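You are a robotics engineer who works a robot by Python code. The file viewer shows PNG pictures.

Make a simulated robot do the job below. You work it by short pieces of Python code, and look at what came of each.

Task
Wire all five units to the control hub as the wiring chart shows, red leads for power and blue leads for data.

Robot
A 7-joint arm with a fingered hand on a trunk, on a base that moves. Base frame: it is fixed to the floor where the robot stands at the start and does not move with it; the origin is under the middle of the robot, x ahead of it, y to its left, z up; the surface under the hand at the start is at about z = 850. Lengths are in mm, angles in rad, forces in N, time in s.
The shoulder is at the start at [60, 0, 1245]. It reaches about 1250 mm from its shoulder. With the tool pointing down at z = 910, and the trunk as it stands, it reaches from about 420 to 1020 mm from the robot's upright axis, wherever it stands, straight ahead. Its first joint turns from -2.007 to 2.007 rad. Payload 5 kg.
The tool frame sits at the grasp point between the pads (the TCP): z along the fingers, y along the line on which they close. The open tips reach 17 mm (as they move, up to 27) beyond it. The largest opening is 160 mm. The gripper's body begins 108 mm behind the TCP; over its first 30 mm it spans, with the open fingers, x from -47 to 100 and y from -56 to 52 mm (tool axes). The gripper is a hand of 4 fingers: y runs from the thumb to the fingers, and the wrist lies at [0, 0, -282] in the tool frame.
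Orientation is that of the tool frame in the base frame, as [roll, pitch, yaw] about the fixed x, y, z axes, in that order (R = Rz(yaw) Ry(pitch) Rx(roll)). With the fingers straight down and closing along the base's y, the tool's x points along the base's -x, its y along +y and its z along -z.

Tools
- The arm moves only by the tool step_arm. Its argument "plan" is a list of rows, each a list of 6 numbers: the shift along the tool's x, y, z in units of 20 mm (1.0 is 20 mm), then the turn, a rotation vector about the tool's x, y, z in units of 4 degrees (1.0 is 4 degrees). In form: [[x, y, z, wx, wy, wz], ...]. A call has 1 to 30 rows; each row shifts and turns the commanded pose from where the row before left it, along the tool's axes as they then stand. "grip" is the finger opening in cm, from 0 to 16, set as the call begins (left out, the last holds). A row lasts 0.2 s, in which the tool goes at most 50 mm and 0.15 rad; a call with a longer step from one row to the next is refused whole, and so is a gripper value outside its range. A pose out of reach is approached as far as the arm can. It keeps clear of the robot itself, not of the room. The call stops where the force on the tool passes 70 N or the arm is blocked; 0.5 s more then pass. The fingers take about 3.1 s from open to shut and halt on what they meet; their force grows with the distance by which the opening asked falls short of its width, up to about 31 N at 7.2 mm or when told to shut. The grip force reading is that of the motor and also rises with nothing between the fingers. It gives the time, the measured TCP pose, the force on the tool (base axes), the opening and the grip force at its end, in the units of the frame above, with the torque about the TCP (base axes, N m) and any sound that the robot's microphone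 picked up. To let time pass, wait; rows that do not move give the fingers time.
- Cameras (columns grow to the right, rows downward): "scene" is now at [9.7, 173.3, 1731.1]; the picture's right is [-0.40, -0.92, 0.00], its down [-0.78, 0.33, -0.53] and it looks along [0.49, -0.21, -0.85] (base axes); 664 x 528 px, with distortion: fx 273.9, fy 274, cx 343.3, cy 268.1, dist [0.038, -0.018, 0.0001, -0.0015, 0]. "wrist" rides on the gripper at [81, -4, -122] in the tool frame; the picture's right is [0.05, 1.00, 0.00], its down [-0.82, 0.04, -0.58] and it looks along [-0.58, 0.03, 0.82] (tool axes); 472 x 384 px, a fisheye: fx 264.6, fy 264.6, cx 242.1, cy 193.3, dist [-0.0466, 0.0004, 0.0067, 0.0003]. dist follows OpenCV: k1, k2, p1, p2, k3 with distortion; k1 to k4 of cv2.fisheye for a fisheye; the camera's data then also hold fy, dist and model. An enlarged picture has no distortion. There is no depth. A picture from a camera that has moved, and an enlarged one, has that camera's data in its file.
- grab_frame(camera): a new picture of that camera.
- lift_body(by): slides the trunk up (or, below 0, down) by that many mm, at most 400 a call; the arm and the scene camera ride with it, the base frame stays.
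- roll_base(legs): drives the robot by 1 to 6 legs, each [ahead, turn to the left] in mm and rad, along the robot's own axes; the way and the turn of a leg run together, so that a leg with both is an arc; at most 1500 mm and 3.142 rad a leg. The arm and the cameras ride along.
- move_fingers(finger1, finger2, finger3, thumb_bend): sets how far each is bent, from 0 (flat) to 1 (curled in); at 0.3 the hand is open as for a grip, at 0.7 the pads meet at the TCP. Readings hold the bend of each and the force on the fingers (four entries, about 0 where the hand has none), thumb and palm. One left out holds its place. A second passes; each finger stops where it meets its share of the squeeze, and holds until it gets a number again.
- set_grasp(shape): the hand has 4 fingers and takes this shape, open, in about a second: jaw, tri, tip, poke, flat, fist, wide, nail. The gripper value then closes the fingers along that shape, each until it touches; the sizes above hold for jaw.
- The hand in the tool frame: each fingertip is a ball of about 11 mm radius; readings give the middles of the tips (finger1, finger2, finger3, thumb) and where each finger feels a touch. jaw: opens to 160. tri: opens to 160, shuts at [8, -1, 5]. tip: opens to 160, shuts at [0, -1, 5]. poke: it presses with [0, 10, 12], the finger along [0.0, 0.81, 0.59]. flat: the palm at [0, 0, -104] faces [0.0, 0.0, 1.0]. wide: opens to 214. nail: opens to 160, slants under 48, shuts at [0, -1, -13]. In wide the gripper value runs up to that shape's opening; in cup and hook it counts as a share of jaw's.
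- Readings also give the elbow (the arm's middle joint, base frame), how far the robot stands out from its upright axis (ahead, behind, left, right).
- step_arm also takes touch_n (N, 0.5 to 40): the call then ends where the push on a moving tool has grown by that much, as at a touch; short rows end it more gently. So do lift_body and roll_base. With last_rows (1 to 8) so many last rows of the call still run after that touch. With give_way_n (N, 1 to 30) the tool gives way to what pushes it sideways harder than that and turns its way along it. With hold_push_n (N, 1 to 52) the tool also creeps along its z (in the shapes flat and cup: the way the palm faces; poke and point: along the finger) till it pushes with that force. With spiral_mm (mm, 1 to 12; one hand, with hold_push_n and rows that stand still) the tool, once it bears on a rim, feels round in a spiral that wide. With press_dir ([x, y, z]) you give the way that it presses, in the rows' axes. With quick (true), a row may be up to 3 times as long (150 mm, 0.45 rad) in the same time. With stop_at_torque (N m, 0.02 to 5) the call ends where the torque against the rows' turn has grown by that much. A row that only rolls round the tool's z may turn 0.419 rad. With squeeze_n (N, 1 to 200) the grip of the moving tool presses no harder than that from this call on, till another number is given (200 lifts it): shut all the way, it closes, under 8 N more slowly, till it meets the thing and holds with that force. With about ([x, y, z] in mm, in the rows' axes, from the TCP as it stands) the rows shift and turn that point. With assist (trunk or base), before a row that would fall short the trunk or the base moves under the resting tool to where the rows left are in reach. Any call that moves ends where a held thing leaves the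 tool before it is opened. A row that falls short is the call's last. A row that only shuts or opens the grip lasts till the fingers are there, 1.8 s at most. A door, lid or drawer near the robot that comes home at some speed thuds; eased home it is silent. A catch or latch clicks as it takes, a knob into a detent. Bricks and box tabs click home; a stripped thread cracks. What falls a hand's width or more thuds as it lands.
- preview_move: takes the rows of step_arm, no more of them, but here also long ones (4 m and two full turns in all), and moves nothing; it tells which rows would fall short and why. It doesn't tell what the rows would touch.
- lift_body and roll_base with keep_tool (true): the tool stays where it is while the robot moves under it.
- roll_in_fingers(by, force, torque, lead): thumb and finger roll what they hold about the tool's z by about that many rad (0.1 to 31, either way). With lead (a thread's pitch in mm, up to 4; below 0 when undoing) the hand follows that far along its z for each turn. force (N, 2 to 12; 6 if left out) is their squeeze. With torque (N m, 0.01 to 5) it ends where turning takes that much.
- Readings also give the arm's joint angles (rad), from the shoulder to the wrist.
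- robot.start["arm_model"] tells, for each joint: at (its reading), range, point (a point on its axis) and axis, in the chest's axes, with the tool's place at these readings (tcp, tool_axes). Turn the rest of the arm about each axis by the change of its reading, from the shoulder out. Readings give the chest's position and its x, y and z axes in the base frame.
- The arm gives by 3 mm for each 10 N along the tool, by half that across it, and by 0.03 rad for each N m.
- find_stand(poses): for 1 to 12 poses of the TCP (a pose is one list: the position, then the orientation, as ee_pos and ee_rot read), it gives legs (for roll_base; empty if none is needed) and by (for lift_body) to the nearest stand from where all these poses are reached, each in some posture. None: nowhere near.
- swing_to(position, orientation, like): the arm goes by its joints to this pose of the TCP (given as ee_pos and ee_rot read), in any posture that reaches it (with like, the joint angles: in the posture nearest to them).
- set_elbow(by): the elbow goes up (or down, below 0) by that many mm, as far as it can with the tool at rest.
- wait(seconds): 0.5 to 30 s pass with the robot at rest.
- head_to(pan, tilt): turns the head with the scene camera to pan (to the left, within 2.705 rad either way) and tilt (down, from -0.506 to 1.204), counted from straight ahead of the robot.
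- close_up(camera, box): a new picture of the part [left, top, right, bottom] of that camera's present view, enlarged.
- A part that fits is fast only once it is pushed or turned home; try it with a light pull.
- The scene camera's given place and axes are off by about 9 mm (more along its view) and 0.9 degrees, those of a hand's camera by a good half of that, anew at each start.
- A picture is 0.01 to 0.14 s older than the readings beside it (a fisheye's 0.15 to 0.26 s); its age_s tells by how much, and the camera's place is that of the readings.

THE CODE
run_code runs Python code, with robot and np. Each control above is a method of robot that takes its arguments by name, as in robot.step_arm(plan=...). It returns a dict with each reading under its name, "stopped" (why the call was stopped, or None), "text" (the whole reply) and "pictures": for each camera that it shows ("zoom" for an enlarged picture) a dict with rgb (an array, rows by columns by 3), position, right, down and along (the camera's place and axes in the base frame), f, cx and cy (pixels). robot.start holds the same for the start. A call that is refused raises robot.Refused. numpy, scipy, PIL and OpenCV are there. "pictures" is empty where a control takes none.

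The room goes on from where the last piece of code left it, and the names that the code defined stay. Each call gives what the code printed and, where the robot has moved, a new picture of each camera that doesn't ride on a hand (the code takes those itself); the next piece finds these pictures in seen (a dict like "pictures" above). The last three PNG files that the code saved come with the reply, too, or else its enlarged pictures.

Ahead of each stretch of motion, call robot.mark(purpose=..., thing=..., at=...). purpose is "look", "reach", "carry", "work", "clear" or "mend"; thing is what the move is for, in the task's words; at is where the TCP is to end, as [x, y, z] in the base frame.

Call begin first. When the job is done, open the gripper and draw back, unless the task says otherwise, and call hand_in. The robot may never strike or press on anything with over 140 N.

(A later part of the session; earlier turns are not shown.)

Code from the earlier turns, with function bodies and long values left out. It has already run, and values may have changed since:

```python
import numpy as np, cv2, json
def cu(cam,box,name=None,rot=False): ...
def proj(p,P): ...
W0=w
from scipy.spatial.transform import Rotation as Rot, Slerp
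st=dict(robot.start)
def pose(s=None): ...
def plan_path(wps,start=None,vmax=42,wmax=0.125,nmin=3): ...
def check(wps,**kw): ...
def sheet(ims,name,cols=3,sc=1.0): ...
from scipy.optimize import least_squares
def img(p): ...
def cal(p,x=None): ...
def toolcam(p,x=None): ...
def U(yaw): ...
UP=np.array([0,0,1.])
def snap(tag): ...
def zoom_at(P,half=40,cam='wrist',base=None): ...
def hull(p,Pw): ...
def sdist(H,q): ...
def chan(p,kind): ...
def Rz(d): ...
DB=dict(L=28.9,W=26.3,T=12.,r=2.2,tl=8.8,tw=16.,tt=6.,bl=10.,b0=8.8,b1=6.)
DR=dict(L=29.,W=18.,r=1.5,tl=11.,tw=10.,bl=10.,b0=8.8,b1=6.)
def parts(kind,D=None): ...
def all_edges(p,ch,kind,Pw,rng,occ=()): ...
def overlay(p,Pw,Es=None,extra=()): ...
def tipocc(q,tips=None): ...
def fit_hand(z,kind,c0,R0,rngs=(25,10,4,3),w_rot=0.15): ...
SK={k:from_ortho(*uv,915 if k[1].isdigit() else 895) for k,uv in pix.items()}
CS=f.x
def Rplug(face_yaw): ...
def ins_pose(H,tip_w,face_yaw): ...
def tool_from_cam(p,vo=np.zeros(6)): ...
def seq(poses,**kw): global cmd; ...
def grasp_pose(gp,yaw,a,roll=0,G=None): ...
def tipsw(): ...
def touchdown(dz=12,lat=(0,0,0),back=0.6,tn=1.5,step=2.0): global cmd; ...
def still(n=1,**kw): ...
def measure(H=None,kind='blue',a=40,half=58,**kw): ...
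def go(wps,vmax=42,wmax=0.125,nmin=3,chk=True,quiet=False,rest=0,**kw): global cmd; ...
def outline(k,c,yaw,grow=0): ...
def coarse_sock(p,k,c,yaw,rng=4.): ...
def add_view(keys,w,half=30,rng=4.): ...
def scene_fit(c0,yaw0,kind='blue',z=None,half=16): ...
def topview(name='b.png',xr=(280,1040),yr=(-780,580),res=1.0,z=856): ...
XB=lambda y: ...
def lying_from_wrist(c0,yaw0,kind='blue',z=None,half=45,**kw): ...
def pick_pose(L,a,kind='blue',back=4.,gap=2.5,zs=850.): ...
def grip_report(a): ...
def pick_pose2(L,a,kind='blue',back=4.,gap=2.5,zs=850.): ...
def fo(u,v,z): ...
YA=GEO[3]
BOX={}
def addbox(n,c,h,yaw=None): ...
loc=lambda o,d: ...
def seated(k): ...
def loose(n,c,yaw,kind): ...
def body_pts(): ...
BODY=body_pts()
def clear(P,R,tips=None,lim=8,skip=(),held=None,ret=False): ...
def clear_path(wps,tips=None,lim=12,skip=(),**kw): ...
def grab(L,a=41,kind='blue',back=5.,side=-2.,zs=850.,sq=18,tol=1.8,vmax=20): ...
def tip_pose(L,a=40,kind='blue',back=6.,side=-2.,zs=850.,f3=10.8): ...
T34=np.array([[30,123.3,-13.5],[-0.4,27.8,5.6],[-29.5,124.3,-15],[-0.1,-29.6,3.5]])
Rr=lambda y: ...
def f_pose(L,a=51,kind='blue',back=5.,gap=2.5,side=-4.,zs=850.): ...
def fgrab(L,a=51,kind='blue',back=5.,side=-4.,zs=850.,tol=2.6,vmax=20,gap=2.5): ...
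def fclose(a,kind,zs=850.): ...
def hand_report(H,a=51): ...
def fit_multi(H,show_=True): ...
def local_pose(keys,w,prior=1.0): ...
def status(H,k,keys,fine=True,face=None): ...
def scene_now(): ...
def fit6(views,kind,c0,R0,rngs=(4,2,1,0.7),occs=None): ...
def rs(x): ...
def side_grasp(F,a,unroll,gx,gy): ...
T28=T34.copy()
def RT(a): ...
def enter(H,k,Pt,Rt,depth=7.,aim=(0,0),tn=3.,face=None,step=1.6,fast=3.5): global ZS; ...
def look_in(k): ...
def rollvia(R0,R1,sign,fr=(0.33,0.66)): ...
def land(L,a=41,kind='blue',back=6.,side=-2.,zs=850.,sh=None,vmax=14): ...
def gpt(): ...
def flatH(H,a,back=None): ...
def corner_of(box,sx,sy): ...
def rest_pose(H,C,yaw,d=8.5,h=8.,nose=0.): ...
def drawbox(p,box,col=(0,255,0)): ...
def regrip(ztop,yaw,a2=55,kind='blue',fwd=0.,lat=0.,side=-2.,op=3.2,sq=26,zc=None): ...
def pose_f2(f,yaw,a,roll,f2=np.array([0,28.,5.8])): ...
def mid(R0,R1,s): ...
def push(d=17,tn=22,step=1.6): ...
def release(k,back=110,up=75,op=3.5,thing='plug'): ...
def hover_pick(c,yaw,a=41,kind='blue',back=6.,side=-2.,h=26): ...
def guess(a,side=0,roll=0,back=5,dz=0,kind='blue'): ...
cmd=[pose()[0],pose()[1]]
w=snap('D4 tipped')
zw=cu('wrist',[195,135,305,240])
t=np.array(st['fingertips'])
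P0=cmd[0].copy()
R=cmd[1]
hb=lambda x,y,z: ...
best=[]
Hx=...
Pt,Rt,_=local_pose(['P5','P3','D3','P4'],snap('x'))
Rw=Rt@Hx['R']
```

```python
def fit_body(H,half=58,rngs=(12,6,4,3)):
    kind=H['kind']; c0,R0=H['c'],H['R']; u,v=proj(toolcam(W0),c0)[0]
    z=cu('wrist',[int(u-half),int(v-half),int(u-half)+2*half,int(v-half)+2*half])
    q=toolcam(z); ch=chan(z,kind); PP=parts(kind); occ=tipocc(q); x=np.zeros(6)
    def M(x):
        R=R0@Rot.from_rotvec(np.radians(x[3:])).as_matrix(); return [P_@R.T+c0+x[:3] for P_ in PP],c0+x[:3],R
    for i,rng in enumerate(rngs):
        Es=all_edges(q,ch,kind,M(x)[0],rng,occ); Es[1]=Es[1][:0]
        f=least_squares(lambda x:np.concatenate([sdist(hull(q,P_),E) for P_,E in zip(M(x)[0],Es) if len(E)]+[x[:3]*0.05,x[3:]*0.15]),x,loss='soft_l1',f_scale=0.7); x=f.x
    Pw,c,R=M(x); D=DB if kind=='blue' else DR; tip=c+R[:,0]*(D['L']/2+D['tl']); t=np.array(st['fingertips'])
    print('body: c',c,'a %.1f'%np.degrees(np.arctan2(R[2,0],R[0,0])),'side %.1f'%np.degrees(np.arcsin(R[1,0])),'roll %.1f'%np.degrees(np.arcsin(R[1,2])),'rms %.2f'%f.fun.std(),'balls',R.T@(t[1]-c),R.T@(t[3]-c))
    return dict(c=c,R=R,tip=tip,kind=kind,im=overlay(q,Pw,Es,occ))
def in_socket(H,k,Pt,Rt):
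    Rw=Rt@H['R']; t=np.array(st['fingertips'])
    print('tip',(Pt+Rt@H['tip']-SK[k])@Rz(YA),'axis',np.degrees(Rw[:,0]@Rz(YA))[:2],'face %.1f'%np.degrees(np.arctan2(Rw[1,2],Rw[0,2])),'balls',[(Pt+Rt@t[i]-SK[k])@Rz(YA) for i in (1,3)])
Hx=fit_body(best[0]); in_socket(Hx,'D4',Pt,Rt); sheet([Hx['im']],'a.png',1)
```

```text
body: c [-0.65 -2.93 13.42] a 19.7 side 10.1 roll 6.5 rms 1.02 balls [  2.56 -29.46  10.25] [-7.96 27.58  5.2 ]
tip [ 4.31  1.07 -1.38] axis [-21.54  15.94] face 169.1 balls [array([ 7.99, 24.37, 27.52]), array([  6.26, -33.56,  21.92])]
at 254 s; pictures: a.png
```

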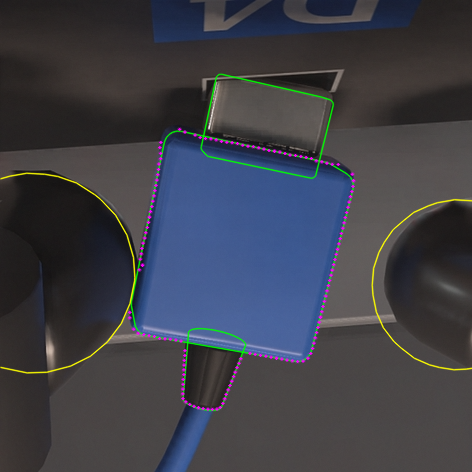

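```python
P0=cmd[0].copy(); R=cmd[1]
r=seq([(P0+hb(3,0.5,-0.5),R),(P0+hb(3,1.5,-1),R),(P0+hb(3,2.5,-1),R),(P0+hb(3,2.5,-1),R)],grip=0,squeeze_n=9); grip_report(25)
w=snap('x'); H=fit_body(guess(22,3,0,5,2)); Pt,Rt,_=local_pose(['P5','P3','D3','P4'],w); in_socket(H,'D4',Pt,Rt)
sheet([w,H['im'],zoom_at(SK['D4']+3*UP,30,base=cal(w))],'a.png',3)
```

```text
t 254.9 stop None pos [763.7, -189.8, 936.9] F [0.2, 0.2, 0.2] T [-0.03, 0.0, 0.02] q [0.033, 1.155, -0.361, 1.997, -0.435, -0.922, -1.002]
   bend [0.09, 0.64, 0.09, 0.65] ff [0.0, 7.1, 0.0, 0.0, 6.9, 0.1] tips [0.2, 21.7, 6.3] [0.4, -22.7, 3.5] err [ 1.04 -0.8  -1.2 ] [-0.76  0.31  0.09]
   >> touch: [-, [1.1, 14.0, 5.1], -, [-2.7, -13.4, 5.9]]
   >> joints allow a turn about the tool's z of: [5.061, -2.793]
contacts/tilt [([1.1, 14.0, 5.1], 5.3), ([-2.7, -13.4, 5.9], -9.7)] forces 7.1 6.9 span 44.4
body: c [3.38 1.61 9.21] a 3.4 side 1.6 roll -2.2 rms 1.28 balls [ -2.79 -20.26   1.94] [-3.98 23.98  6.44]
P5 [-1.13 -1.66  0.  ] 0.29 60 2.41 True
P3 [-1.04 -2.45  0.  ] 0.14 60 2.08 True
D3 [-1.65 -2.8   0.  ] 0.22 59 2.05 True
P4 [-0.99 -1.9   0.  ] 0.43 33 1.22 False
tip [-4.63  3.83  0.64] axis [-35.88   6.85] face -178.9 balls [array([ 9.95, 20.58, 24.86]), array([  7.32, -23.72,  21.67])]
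at 255 s; pictures: scene, a.png
```

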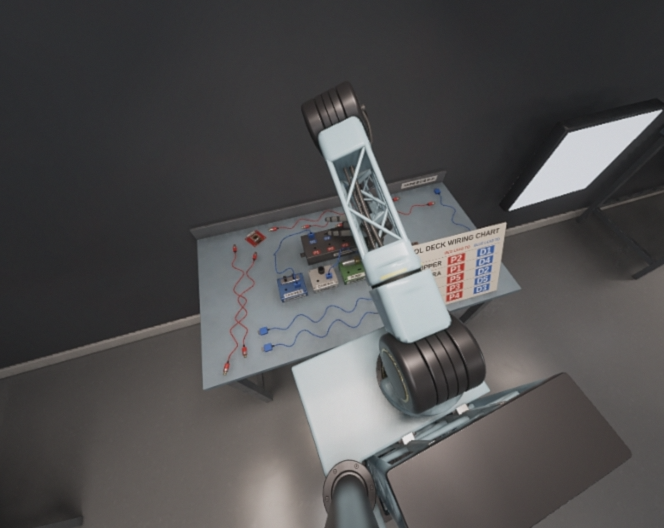

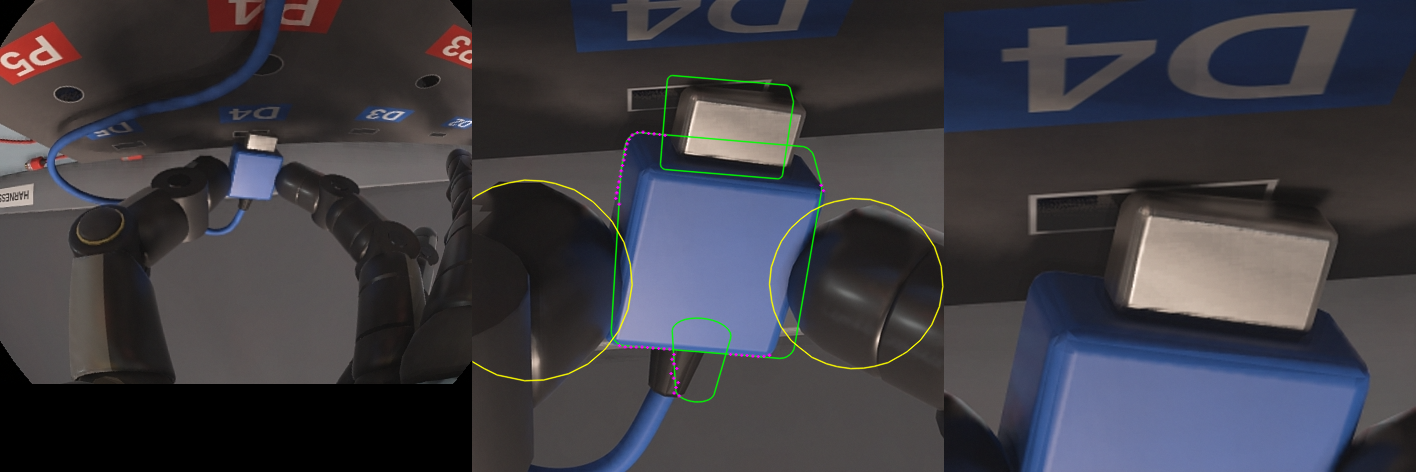

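```python
best=[]
for a_,s_,r_ in ((3,12,-8),(3,12,8),(10,14,-12)):
    g=guess(a_,s_,r_,4,2); Hx=hand_report(g); in_socket(Hx,'D4',Pt,Rt); best.append(Hx)
sheet([h['im'] for h in best],'a.png',3)
```

```text
in hand: c [ 1.98  0.81 11.23] tip [24.64  4.6  12.39] pitch a 2.9 side 9.5 roll 9.7 rms 0.76 [52, 19, 25]
   grip in plug frame [-2.06  1.23  6.11]
   balls in plug frame [  1.44 -19.81   8.34] [-5.83 23.83  3.61]
tip [-2.12  6.15  0.93] axis [-35.69  14.57] face 165.9 balls [array([ 9.95, 20.58, 24.86]), array([  7.32, -23.72,  21.67])]
in hand: c [ 1.98  0.8  11.22] tip [24.64  4.59 12.39] pitch a 3.0 side 9.5 roll 9.7 rms 0.82 [53, 20, 25]
   grip in plug frame [-2.06  1.22  6.11]
   balls in plug frame [  1.43 -19.82   8.34] [-5.82 23.82  3.6 ]
tip [-2.12  6.14  0.92] axis [-35.67  14.56] face 165.9 balls [array([ 9.95, 20.58, 24.86]), array([  7.32, -23.72,  21.67])]
in hand: c [ 1.97  0.81 11.27] tip [24.62  4.63 12.54] pitch a 3.2 side 9.6 roll 9.9 rms 0.89 [53, 21, 25]
   grip in plug frame [-2.08  1.25  6.14]
   balls in plug frame [  1.45 -19.77   8.44] [-5.88 23.84  3.56]
tip [-2.    6.18  0.85] axis [-35.46  14.64] face 165.7 balls [array([ 9.95, 20.58, 24.86]), array([  7.32, -23.72,  21.67])]
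at 255 s; pictures: a.png
```

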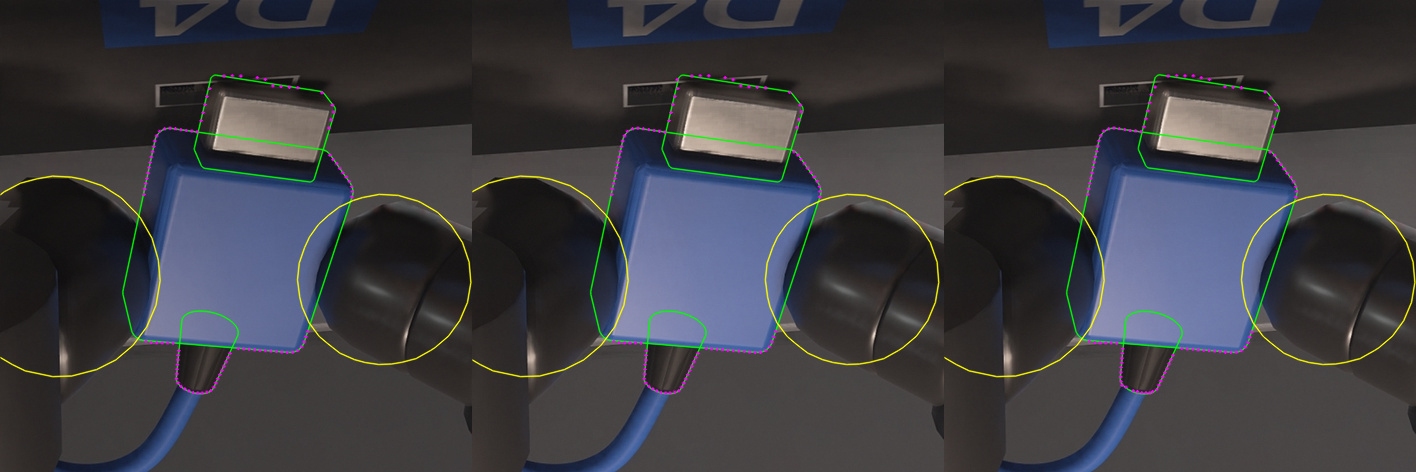

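```python
H=best[0]
C,cy=corner_of('hub',1,-1); C[2]=911.3; print(C,cy,BOX['hub'])
P2,R2=rest_pose(H,C,cy,d=15,h=14); R0=cmd[1]
g=P2+R2@gpt(); R2=Rot.from_rotvec(U(cy-90)*np.radians(15)).as_matrix()@R2; P2=g-R2@gpt(); print('tilt',np.degrees(np.arcsin(R2[:,2]@U(cy))),'grip',g)
Ra,Rb,Rc=rollvia(R0,R2,+1,(0.15,0.5,0.85))
wps=[(cmd[0]+[-3,0,55],Ra),(np.array([745,-225,1035.]),Rb),(P2+[0,8,45],Rc),(P2,R2)]
TD=np.array(st['fingertips']); TD[0]=[30,95,4]; TD[2]=[-30,95,4]
print(check(wps),clear_path(wps,TD),len(plan_path(wps)))
Pr,Rr_=grasp_pose(C-14*U(cy)+9*UP,cy-3,60,0,np.array([0,0,4.8])); print('regrip',clear(Pr,Rr_,T28))
Hg=guess(60,-3,0,6,2)
for k in ('D4','D5','D3','D2'):
    Pn,Rn=ins_pose(Hg,SK[k]-9*UP,YA); print(k,clear(Pn,Rn,TD,lim=15),check(wps+[(Pr,Rr_),(Pn+[0,0,60],mid(Rr_,Rn,0.6)),(Pn,Rn)]))
```

```text
[ 768.48 -301.03  911.3 ] -51.198359253456104 (array([ 724.13, -116.66,  880.52]), array([ 64. , 178.5,  31. ]), array([[ 0.99,  0.11,  0.  ],
       [-0.11,  0.99, -0.  ],
       [-0.  ,  0.  ,  1.  ]]))
tilt 17.682546663073428 grip [ 759.97 -288.62  938.03]
roll 3.56
every row is in reach {'thumb/hub': (11.2, '31/31')} 31
regrip {'f2/hub': 0.6, 'f3/hub': 0.7, 'thumb/hub': 0.8}
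D4 {'f1/hub': 1.1, 'f2/hub': 9.2, 'thumb/hub': 7.4} every row is in reach
D5 {'f2/hub': 9.2, 'thumb/hub': 7.4} every row is in reach
D3 {'f1/hub': 1.1, 'f2/hub': 9.2, 'thumb/hub': 7.4} every row is in reach
D2 {'f1/hub': 1.2, 'f2/hub': 9.2, 'thumb/hub': 7.4, 'thumb/plugD1': 3.5} every row is in reach
at 255 s; pictures: scene
```

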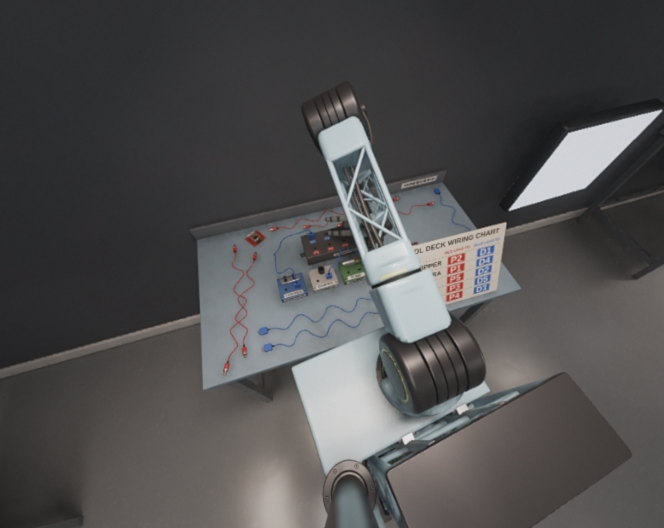

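```python
robot.mark(purpose='mend',thing='blue lead plug of the CAMERA, to the hub corner for a deep grasp',at=[float(v) for v in P2])
r=go(wps,rest=1); grip_report(3)
w=snap('hub corner'); H=hand_report(H); Pt,Rt=tool_from_cam(w); print('true-cmd',Pt-cmd[0])
z=cu('wrist',[170,115,330,245]); sheet([w,drawbox(z,'hub'),H['im']],'a.png',3)
```

```text
t 262.1 stop None pos [762.2, -287.2, 943.6] F [0.3, -0.2, -0.5] T [0.01, 0.0, 0.03] q [-0.286, 1.307, -0.834, 1.592, 1.014, 0.524, 1.403]
   bend [0.27, 0.65, 0.27, 0.65] ff [0.0, 7.4, 0.0, 0.1, 7.3, 0.0] tips [0.2, 21.7, 6.3] [0.4, -22.7, 3.5] err [ 2.49 -0.71  1.13] [-0.72  0.24  0.4 ]
   >> touch: [-, [0.8, 14.3, 5.4], -, [-2.1, -13.3, 6.9]]
   >> joints allow a turn about the tool's z of: [1.745, -5.934]
contacts/tilt [([0.8, 14.3, 5.4], 4.6), ([-2.1, -13.3, 6.9], 10.3)] forces 7.4 7.3 span 44.4
in hand: c [ 1.45  0.65 12.11] tip [24.17  3.98 13.45] pitch a 3.4 side 8.3 roll 10.5 rms 0.60 [56, 19, 25]
   grip in plug frame [-1.6   1.42  6.99]
   balls in plug frame [  1.48 -19.65   9.49] [-4.92 24.06  4.19]
true-cmd [1.44 0.09 2.15]
at 262 s; pictures: scene, a.png
```

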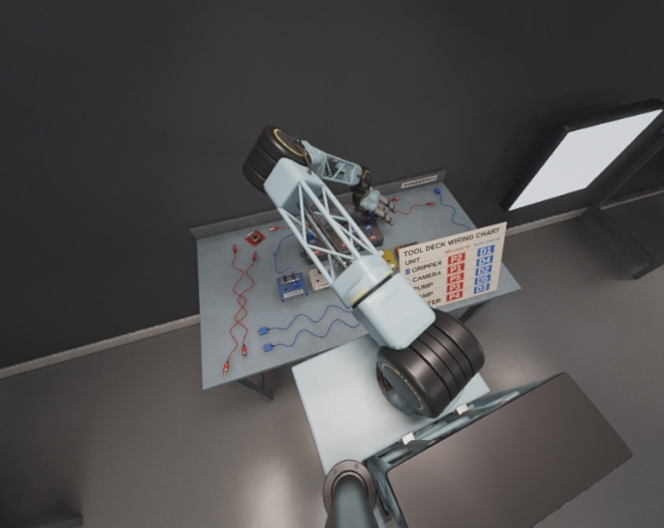

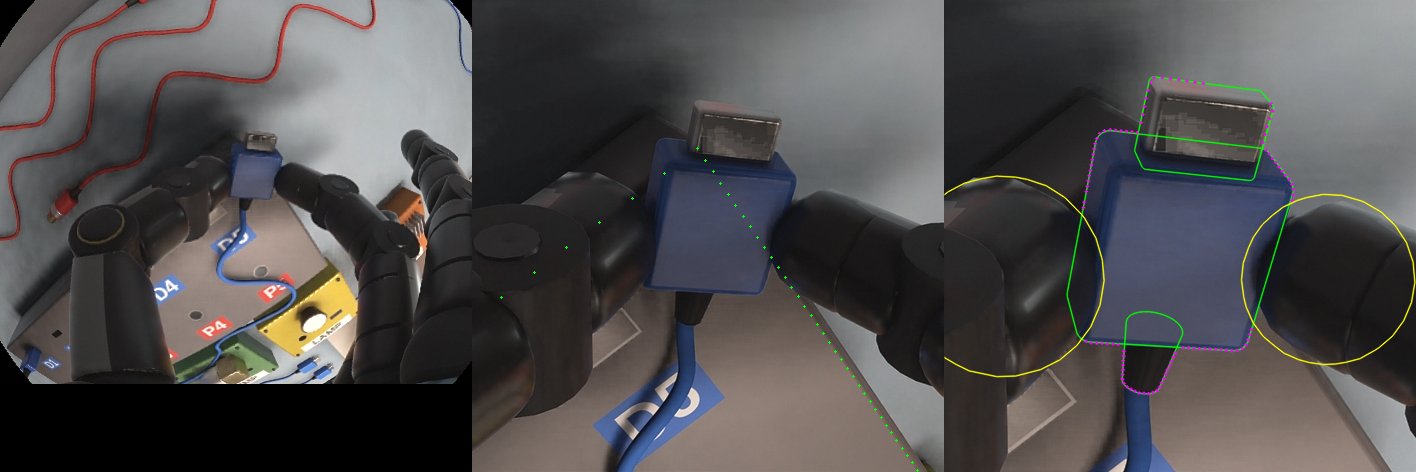

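```python
g=Pt+Rt@gpt(); d=(C-14*U(cy)-g)*[1,1,0]; print(d)
r=touchdown(19,lat=d,back=0.2,tn=1.0,step=2.4); grip_report(3); print('z over top',(tipsw()-[0,0,911.3])[:,2])
w=snap('hub corner down'); H=hand_report(H); Pt,Rt=tool_from_cam(w); print('plug c',(Pt+Rt@H['c']-C)@Rz(cy),'axis',Rt@H['R'][:,0])
z=cu('wrist',[170,115,330,245]); sheet([w,drawbox(z,'hub'),H['im']],'a.png',3)
```

```text
[-1.69 -1.55 -0.  ]
t 264.2 stop None pos [759.7, -287.3, 936.2] F [-0.1, -0.2, 0.2] T [-0.03, 0.01, 0.04] q [-0.279, 1.316, -0.826, 1.588, 1.019, 0.515, 1.405]
   bend [0.27, 0.64, 0.27, 0.65] ff [0.0, 7.9, 0.0, 0.0, 8.1, 0.0] tips [0.2, 21.7, 6.3] [0.4, -22.7, 3.5] err [0. 0. 0.] [-0.65  0.41  0.05]
   >> touch: [-, [0.6, 13.6, 7.5], -, [-1.7, -12.9, 5.9]]
   >> joints allow a turn about the tool's z of: [1.745, -5.934]
   >> a touch in row 5; it went on from row 9
contacts/tilt [([0.6, 13.6, 7.5], 19.8), ([-1.7, -12.9, 5.9], 3.8)] forces 7.9 8.1 span 44.4
z over top [50.68 23.81 32.31 16.78]
in hand: c [ 1.42  0.89 12.09] tip [24.13  4.17 13.58] pitch a 3.8 side 8.2 roll 11.3 rms 0.64 [56, 22, 18]
   grip in plug frame [-1.66  1.76  6.89]
   balls in plug frame [  1.39 -19.28   9.71] [-4.93 24.35  3.74]
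plug c [-10.61  -2.01  13.68] axis [ 0.63 -0.74  0.24]
at 264 s; pictures: scene, a.png
```

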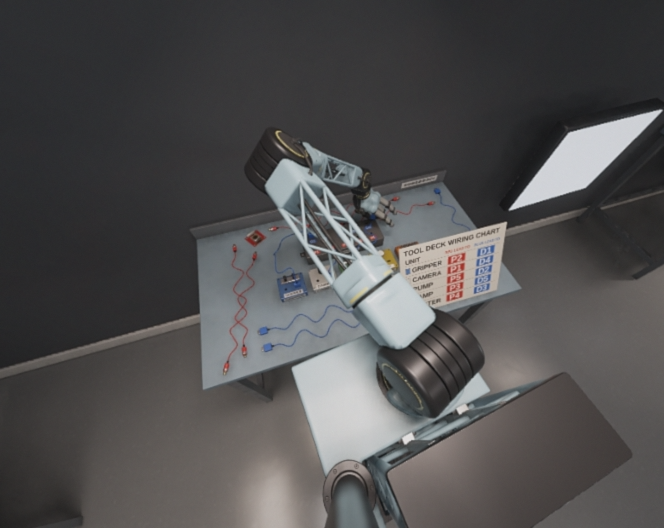

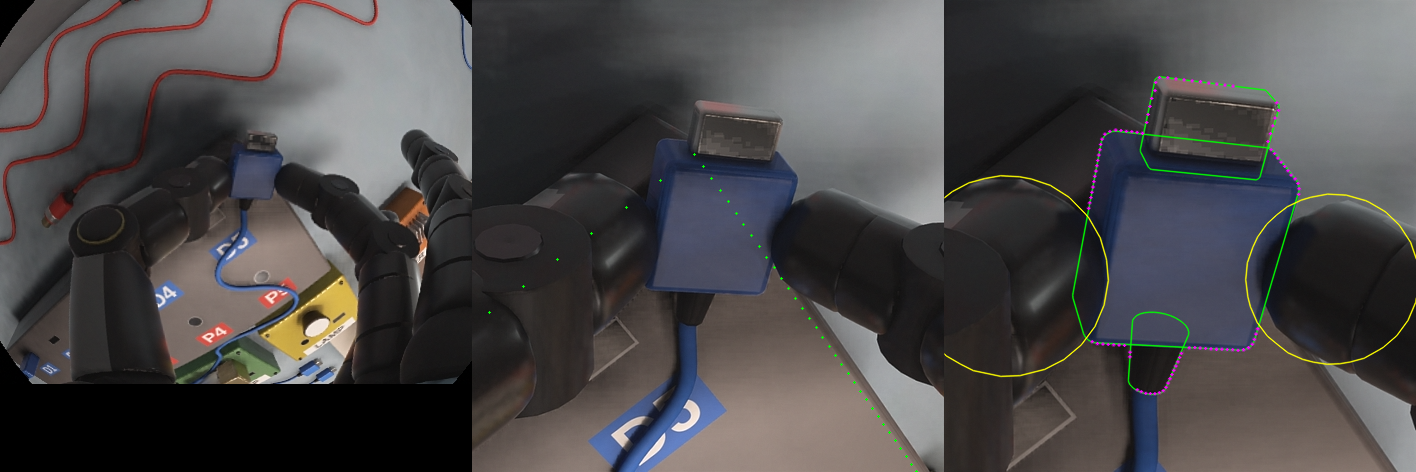

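```python
r=seq([(cmd[0]-UP*1.0,cmd[1])]*3,grip=3.1,squeeze_n=26)
L=lying_from_wrist(C-10*U(cy),cy,'blue',z=917.9); print((L['c']-C)@Rz(cy),L['yaw']-cy)
z=cu('wrist',[170,115,330,245]); sheet([L['w'],drawbox(z,'hub'),L['im']],'a.png',3)
```

```text
t 266.1 stop None pos [759.4, -288.1, 935.2] F [-0.12, 0.27, 0.13] T [0.04, 0.05, 0.0] q [-0.279, 1.318, -0.826, 1.587, 1.019, 0.513, 1.407]
   bend [0.02, 0.62, 0.04, 0.63] ff [0.0, 0.0, 0.0, 0.0, 0.1, 0.1] tips [0.1, 25.2, 6.2] [0.0, -27.2, 3.3] err [-0.3 -0.8  0. ] [-0.73  0.32  0.1 ]
   >> joints allow a turn about the tool's z of: [1.745, -5.934]
blue [ 768.86 -300.2   917.9 ] 0.9 rms 2.69 88 cam-cmd [-1.2  -0.37 -0.92] read-cmd [-0.3 -0.8  0. ]
[-0.41  0.81  6.6 ] 52.062344848979485
at 266 s; pictures: scene, a.png
```

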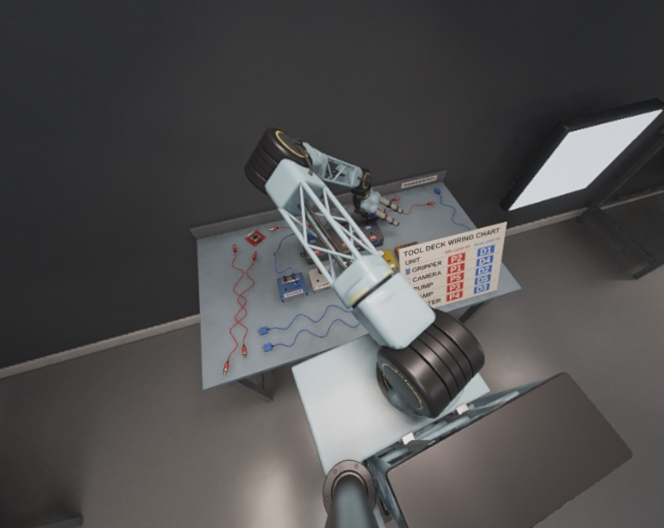

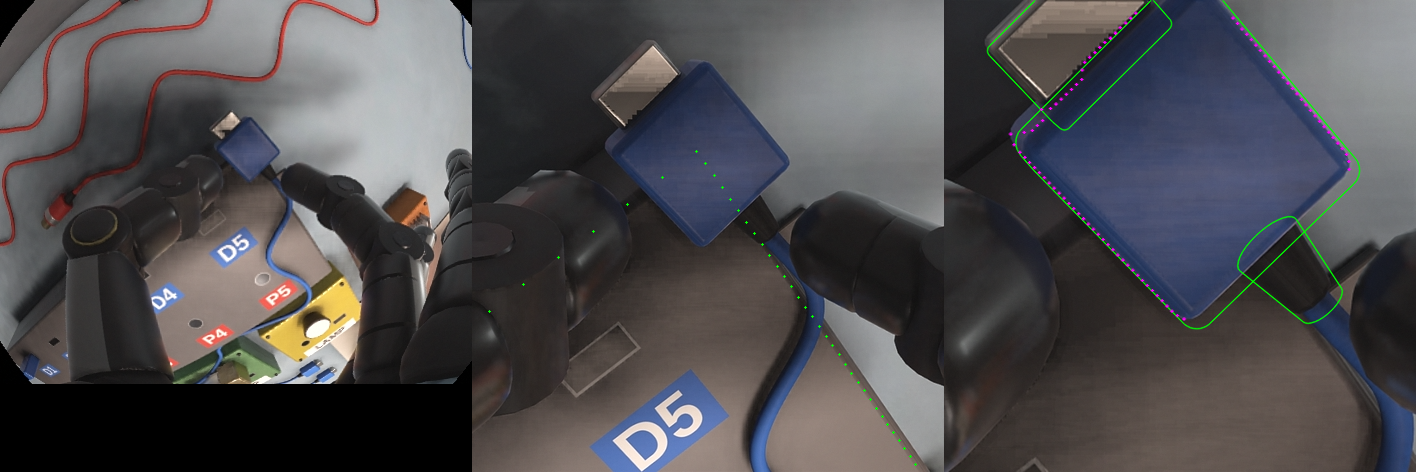

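```python
w=snap('over'); zw=zoom_at(C+[0,0,6],45,base=cal(w)); S=scene_now(); zs=zoom_at(C+[0,0,6],14,'scene',base=S)
F=fit6([cal(zw)],'blue',np.array([768.9,-300.2,916.]),Rz(0),occs=[tipocc(toolcam(zw))],rngs=(3,2,1,0.7))
Pt,Rt,_=local_pose(['D5','P5','P4'],w); print(Pt-cmd[0],tool_from_cam(w)[0]-cmd[0])
sheet(F['ims']+[zs,drawbox(cu('wrist',[150,90,350,253]),'hub')],'a.png',3)
```

```text
c [ 769.29 -300.29  915.3 ] axis yaw 0.4 pitch-down 0.2 y [-0.01  1.    0.01] z [ 0.   -0.01  1.  ] med 0.33 []
D5 [-0.51 -1.45  0.  ] 0.12 53 1.22 True
P5 [ 0.07 -1.38  0.  ] 0.27 60 1.7 True
P4 [-0.05 -2.01  0.  ] 0.21 60 2.5 True
[-0.19  0.73  0.27] [-1.2  -0.37 -0.92]
at 266 s; pictures: a.png
```

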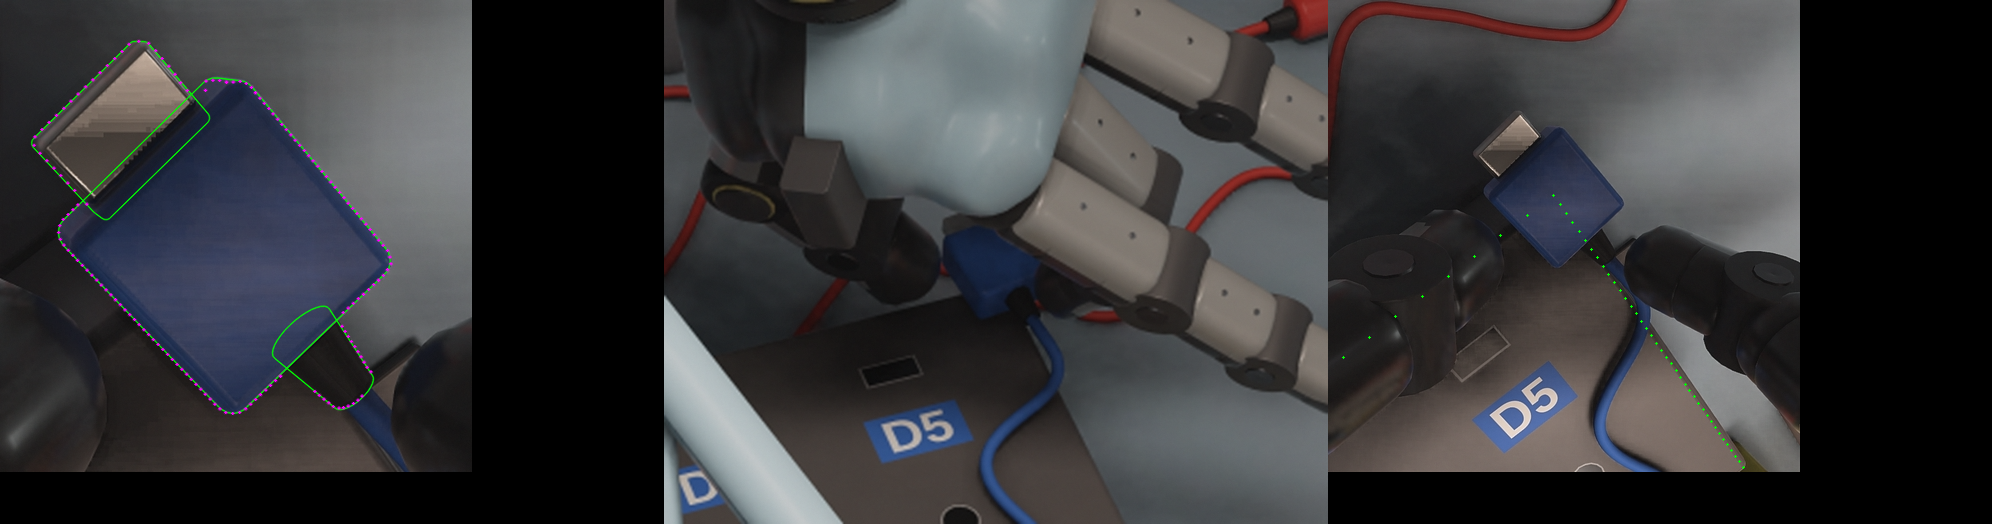

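```python
pc=np.array([770.6,-299.9,917.9]); py=0.4; off=Pt-cmd[0]; Rerr=Rt@cmd[1].T
addbox('tmp',pc,[14,13,6.6],py)
Pr,Rr_=grasp_pose(pc*[1,1,0]-4.5*U(py)+UP*(911.3+11.6),py-3,51,2.0,np.array([0,-0.4,4.8]))
Rr_c=Rerr.T@Rr_
g0=cmd[0]+off+cmd[1]@[0,0,4.8]; g1=Pr+Rr_@[0,0,4.8]
def gp_pose(g,R): return (g-R@[0,0,4.8]-off,R)
wps=[gp_pose(g0+[1,-1,8],mid(cmd[1],Rr_c,0.25)),gp_pose(g1+[-1,0,13],mid(cmd[1],Rr_c,0.85)),gp_pose(g1+[0,0,3.5],Rr_c)]
T36=T34.copy(); T36[1,1]=28.5; T36[3,1]=-30.8
print(check(wps),clear_path([(p+off,R) for p,R in wps],T36,lim=6),st['elbow'])
```

```text
every row is in reach {'f2/tmp': (5.0, '6/10'), 'thumb/hub': (4.6, '10/10'), 'thumb/tmp': (5.5, '10/10')} [538.7, 105.2, 1491.6]
at 266 s; pictures: scene
```

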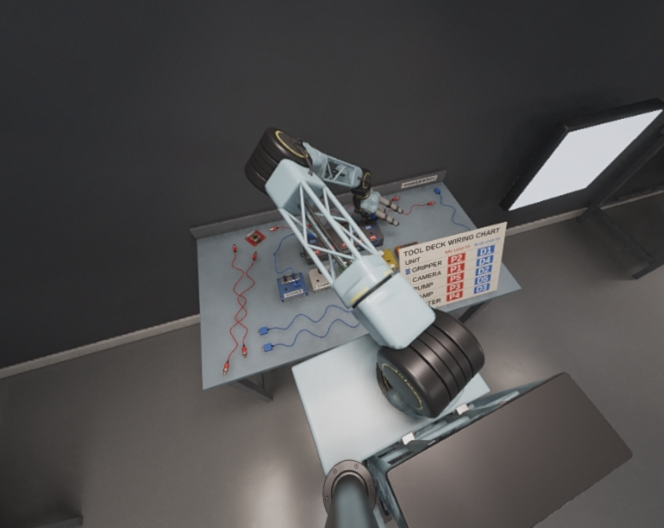

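```python
Pr,Rr_=grasp_pose(pc*[1,1,0]-4.5*U(py)+UP*(911.3+11.6),py-3,58,2.0,np.array([0,-0.4,4.8])); Rr_c=Rerr.T@Rr_; g1=Pr+Rr_@[0,0,4.8]
wps=[gp_pose(g0+[1,-1,8],mid(cmd[1],Rr_c,0.25)),gp_pose(g1+[-1,0,13],mid(cmd[1],Rr_c,0.85)),gp_pose(g1+[0,0,3.5],Rr_c)]
print(clear_path([(p+off,R) for p,R in wps],T36,lim=25,skip=('tmp','hub')),clear(Pr,Rr_,T36))
robot.mark(purpose='mend',thing='blue lead plug of the CAMERA',at=[float(v) for v in Pr])
r=go(wps,grip=3.6,rest=1)
L=lying_from_wrist(pc,py,'blue',z=917.9); Pt,Rt=tool_from_cam(L['w']); t=np.array(st['fingertips']); print([(Pt+Rt@t[i]-L['c'])@Rz(L['yaw']) for i in (1,3)])
z=cu('wrist',[170,115,330,245]); sheet([L['w'],drawbox(z,'hub'),L['im']],'a.png',3)
```

```text
{} {'thumb/hub': 0.7, 'f2/tmp': 5.3, 'thumb/tmp': 5.1}
t 269.8 stop None pos [762.7, -302.4, 929.2] F [0.6, -0.7, 0.7] T [0.02, -0.01, 0.01] q [1.051, 1.33, 0.539, 1.887, -0.496, -0.698, 1.042]
   bend [0.01, 0.61, 0.02, 0.61] ff [0.1, 0.0, 0.0, 0.0, 0.1, 0.1] tips [-0.1, 29.8, 6.3] [-0.5, -31.0, 4.3] err [ 0.51 -1.42  0.57] [-0.73  0.21  0.26]
   >> joints allow a turn about the tool's z of: [2.443, -5.585]
blue [ 770.38 -299.54  916.29] 0.4 rms 1.08 128 cam-cmd [-1.1   0.71  1.02] read-cmd [ 0.51 -1.42  0.57]
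[array([ -5.44, -30.55,   9.02]), array([-4.44, 30.22, 11.61])]
at 270 s; pictures: scene, a.png
```

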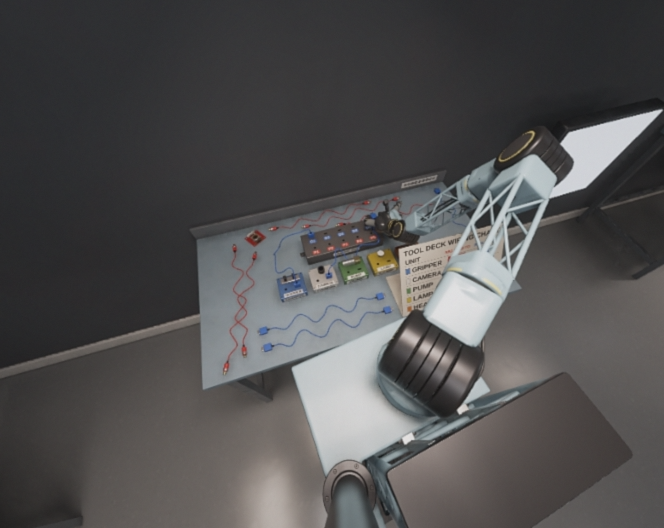

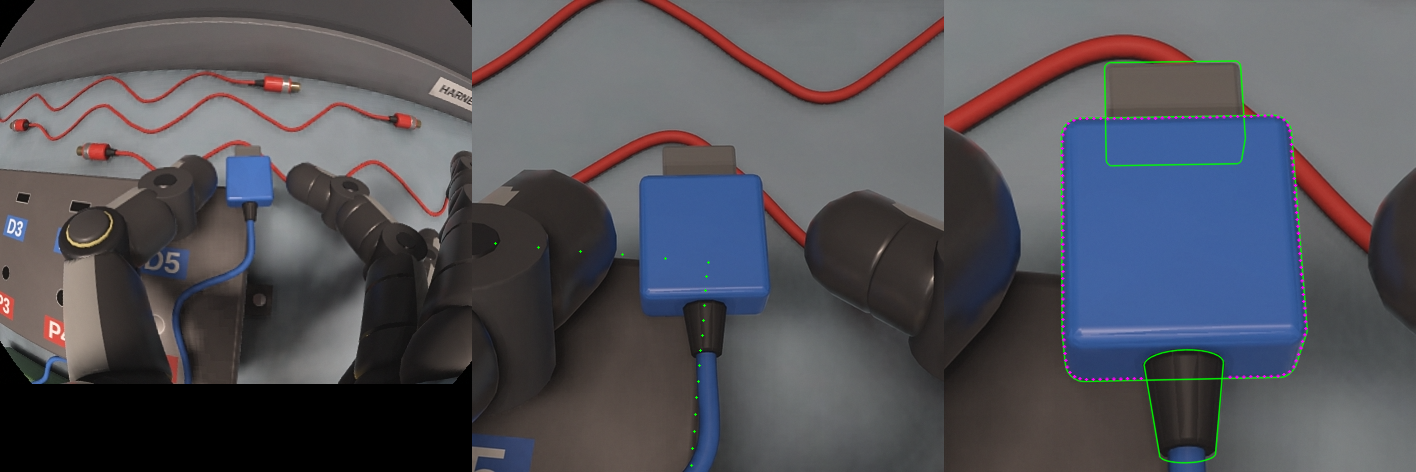

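```python
print(st['elbow'])
r=touchdown(9,back=0.2,tn=1.5,step=1.5); print('z over top',(tipsw()-[0,0,911.3])[:,2])
r=still(1,grip=0,squeeze_n=22); grip_report(58)
H=hand_report(guess(58,-2,-2,5,5)); sheet([snap('closed'),H['im']],'a.png',2)
```

```text
[323.1, -418.5, 1480.5]
t 271.5 stop None pos [762.5, -301.6, 923.0] F [0.6, 0.3, 0.8] T [0.0, 0.0, -0.02] q [1.051, 1.337, 0.539, 1.88, -0.499, -0.696, 1.044]
   bend [0.01, 0.61, 0.02, 0.6] ff [0.0, 0.0, 0.0, 0.0, 0.8, 0.0] tips [-0.1, 29.8, 6.3] [-0.5, -31.0, 4.3] err [0. 0. 0.] [-0.61  0.2   0.34]
   >> touch: [-, -, -, [-8.3, -35.9, 17.0]]
   >> joints allow a turn about the tool's z of: [2.443, -5.585]
   >> a touch in row 5; it went on from row 7
z over top [41.1   7.32 -9.96 10.02]
t 273.2 stop None pos [762.4, -301.6, 923.0] F [0.52, 0.19, 0.6] T [0.02, -0.01, -0.01] q [1.051, 1.337, 0.539, 1.88, -0.499, -0.696, 1.044]
   bend [0.14, 0.66, 0.14, 0.63] ff [0.1, 8.5, 0.0, 0.1, 9.0, 0.0] tips [0.3, 20.7, 6.4] [-0.2, -25.0, 3.8] err [-0.1  0.   0. ] [-0.59  0.43  0.39]
   >> touch: [-, [0.1, 11.7, 5.1], -, [-0.3, -15.9, 5.1]]
   >> joints allow a turn about the tool's z of: [2.443, -5.585]
contacts/tilt [([0.1, 11.7, 5.1], -5.1), ([-0.3, -15.9, 5.1], 6.7)] forces 8.5 9.0 span 45.7
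in hand: c [-2.44 -1.04 12.14] tip [ 9.56 -2.41 31.72] pitch a 58.5 side -3.4 roll -1.4 rms 0.63 [82, 24, 24]
   grip in plug frame [-4.67  0.44  5.82]
   balls in plug frame [ -4.75 -21.62   4.81] [-4.5  24.11  6.87]
at 273 s; pictures: scene, a.png
```

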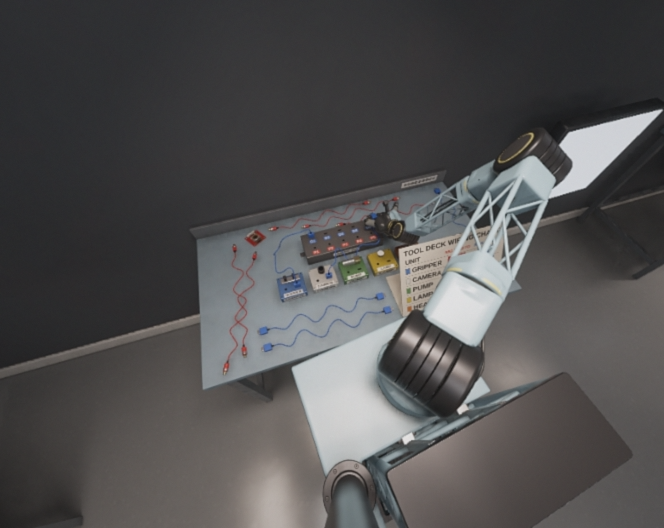

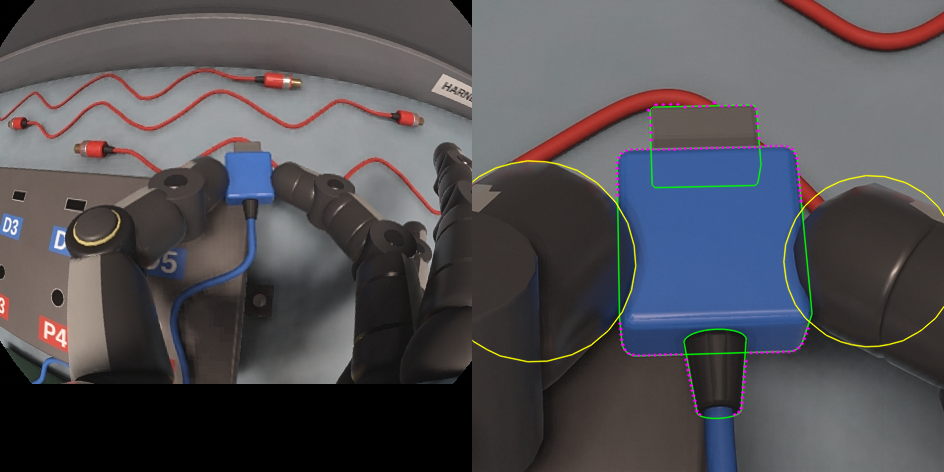

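```python
BOX.pop('tmp',None)
Pn,Rn=ins_pose(H,SK['D4']+14*UP,YA); R0=cmd[1]
TD=np.array(st['fingertips']); TD[0]=[30,95,4]; TD[2]=[-30,95,4]
wps=[(cmd[0]+[0,10,35],mid(R0,Rn,0.12)),(Pn+[0,-25,22],mid(R0,Rn,0.7)),(Pn,Rn)]
print(check(wps),clear_path(wps,TD,lim=30,skip=('hub',))); print('seated',clear(Pn-23*UP,Rn,TD,lim=30))
```

```text
every row is in reach {'wrist/wall': (16.2, '14/14')}
seated {'f1/hub': 0.7, 'f2/hub': 8.0, 'thumb/hub': 6.0, 'wrist/wall': 16.2}
at 273 s; pictures: scene
```

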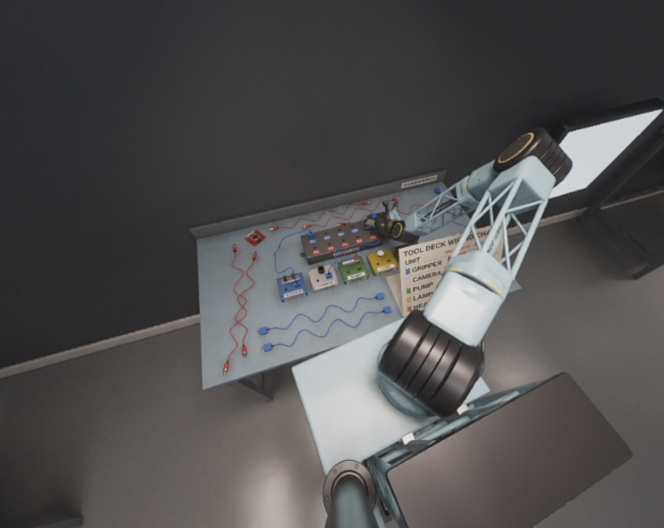

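```python
print([(k,j,np.round(p),r_) for k,j,p,r_ in BODY if k==5]); print(BOX['wall'],BOX['backboard'])
P,R=pose(); S=scene_now(); Wc=P+R@[0,0,-282]; z=zoom_at(Wc+R[:,2]*40,42,'scene',base=S); q=cal(z,CS); im=img(z).copy()
for k,j,p,r_ in BODY:
    if k==5:
        c=P+R@p; uv=proj(q,c)[0]; cv2.circle(im,tuple(map(int,uv)),int(r_*q['f']/((c-q['position'])@q['along'])),(0,255,0),1)
z2=cu('scene',[400,150,470,205]); sheet([im,z2],'a.png',2); print(Pn+Rn@[0,0,-282])
```

```text
[(5, 0, array([   0,    0, -185]), 36), (5, 0, array([   0,    0, -215]), 42), (5, 0, array([   0,    0, -250]), 50), (5, 0, array([   0,    0, -282]), 55)]
(array([1105.29,  -13.17, 1500.  ]), array([ 100., 2000., 1500.]), array([[ 0.99,  0.11,  0.  ],
       [-0.11,  0.99, -0.  ],
       [-0.  ,  0.  ,  1.  ]])) (array([ 980.99, -120.38,  885.  ]), array([ 10., 650.,  35.]), array([[ 0.99,  0.11,  0.  ],
       [-0.11,  0.99, -0.  ],
       [-0.  ,  0.  ,  1.  ]]))
[ 913.52 -193.76 1197.38]
at 273 s; pictures: a.png
```

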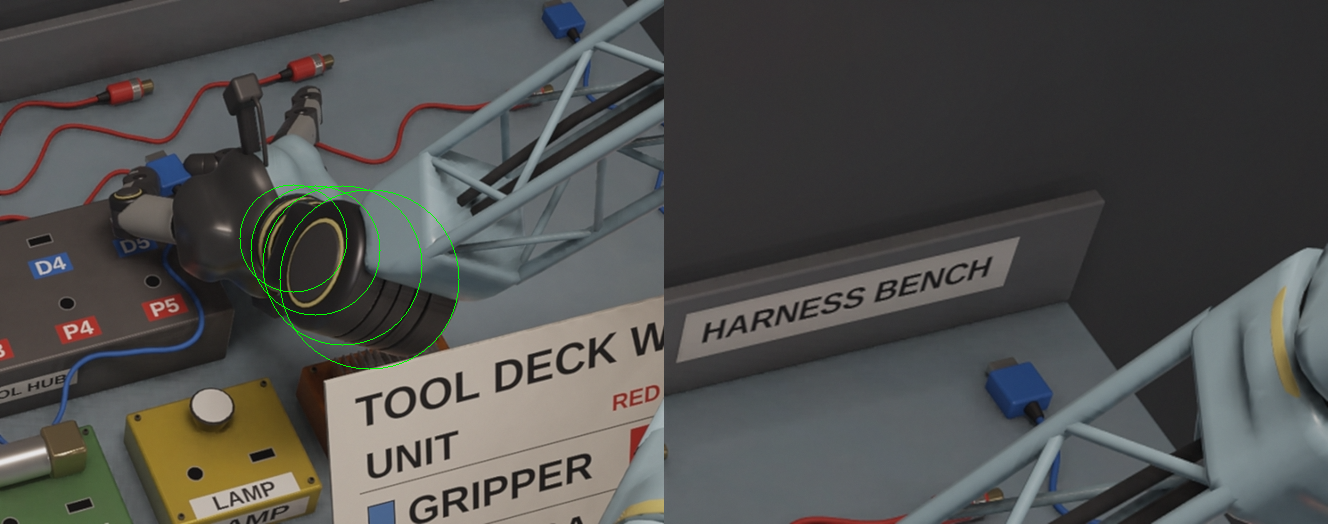

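```python
robot.mark(purpose='carry',thing='blue lead plug of the CAMERA to hub socket D4',at=[float(v) for v in Pn])
r=go(wps,rest=2); grip_report(58); H,Pt,Rt=status(H,'D4',['D4','D3','D5','P4','P3','P5'])
```

```text
t 276.9 stop None pos [764.1, -189.4, 958.1] F [0.24, 0.23, -0.03] T [0.01, 0.0, 0.01] q [0.129, 1.351, -0.206, 0.941, 0.089, 1.401, 1.449]
   bend [0.27, 0.65, 0.27, 0.64] ff [0.0, 8.3, 0.0, 0.0, 8.4, 0.0] tips [0.3, 20.7, 6.4] [0.2, -23.4, 3.3] err [-1.4  -0.98  0.69] [-0.55 -0.14  0.23]
   >> touch: [-, [0.3, 11.9, 5.5], -, [0.2, -13.9, 4.9]]
   >> joints allow a turn about the tool's z of: [1.745, -4.887]
contacts/tilt [([0.3, 11.9, 5.5], -1.0), ([0.2, -13.9, 4.9], 4.2)] forces 8.3 8.4 span 44.1
in hand: c [-2.74 -0.72 13.16] tip [ 9.73 -2.45 32.41] pitch a 57.1 side -4.3 roll -0.5 rms 0.86 [75, 24, 27]
   grip in plug frame [-5.35  0.17  7.03]
fine: c [-2.78 -0.71 13.28] tip [ 9.56 -2.39 32.61] a 57.4 side -4.2 roll -0.8 med 0.21 grip [-5.41  0.94  7.11]
D4 [-2.25 -1.95  0.  ] 0.28 60 2.5 True
D3 [-2.35 -1.75  0.  ] 0.23 60 2.43 True
D5 [-2.21 -2.11  0.  ] 0.19 60 2.5 True
P4 none
P3 [-2.65 -1.56  0.  ] 0.24 17 0.62 False
P5 [-2.57 -2.06  0.  ] 0.19 60 2.09 True
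TIP-SOCKET (hub axes) [-0.92  0.92 15.07] axis deg [1.07 0.25] face -6.5 true-cmd [-0.32  1.34  1.84]
at 277 s; pictures: scene, a.png
```

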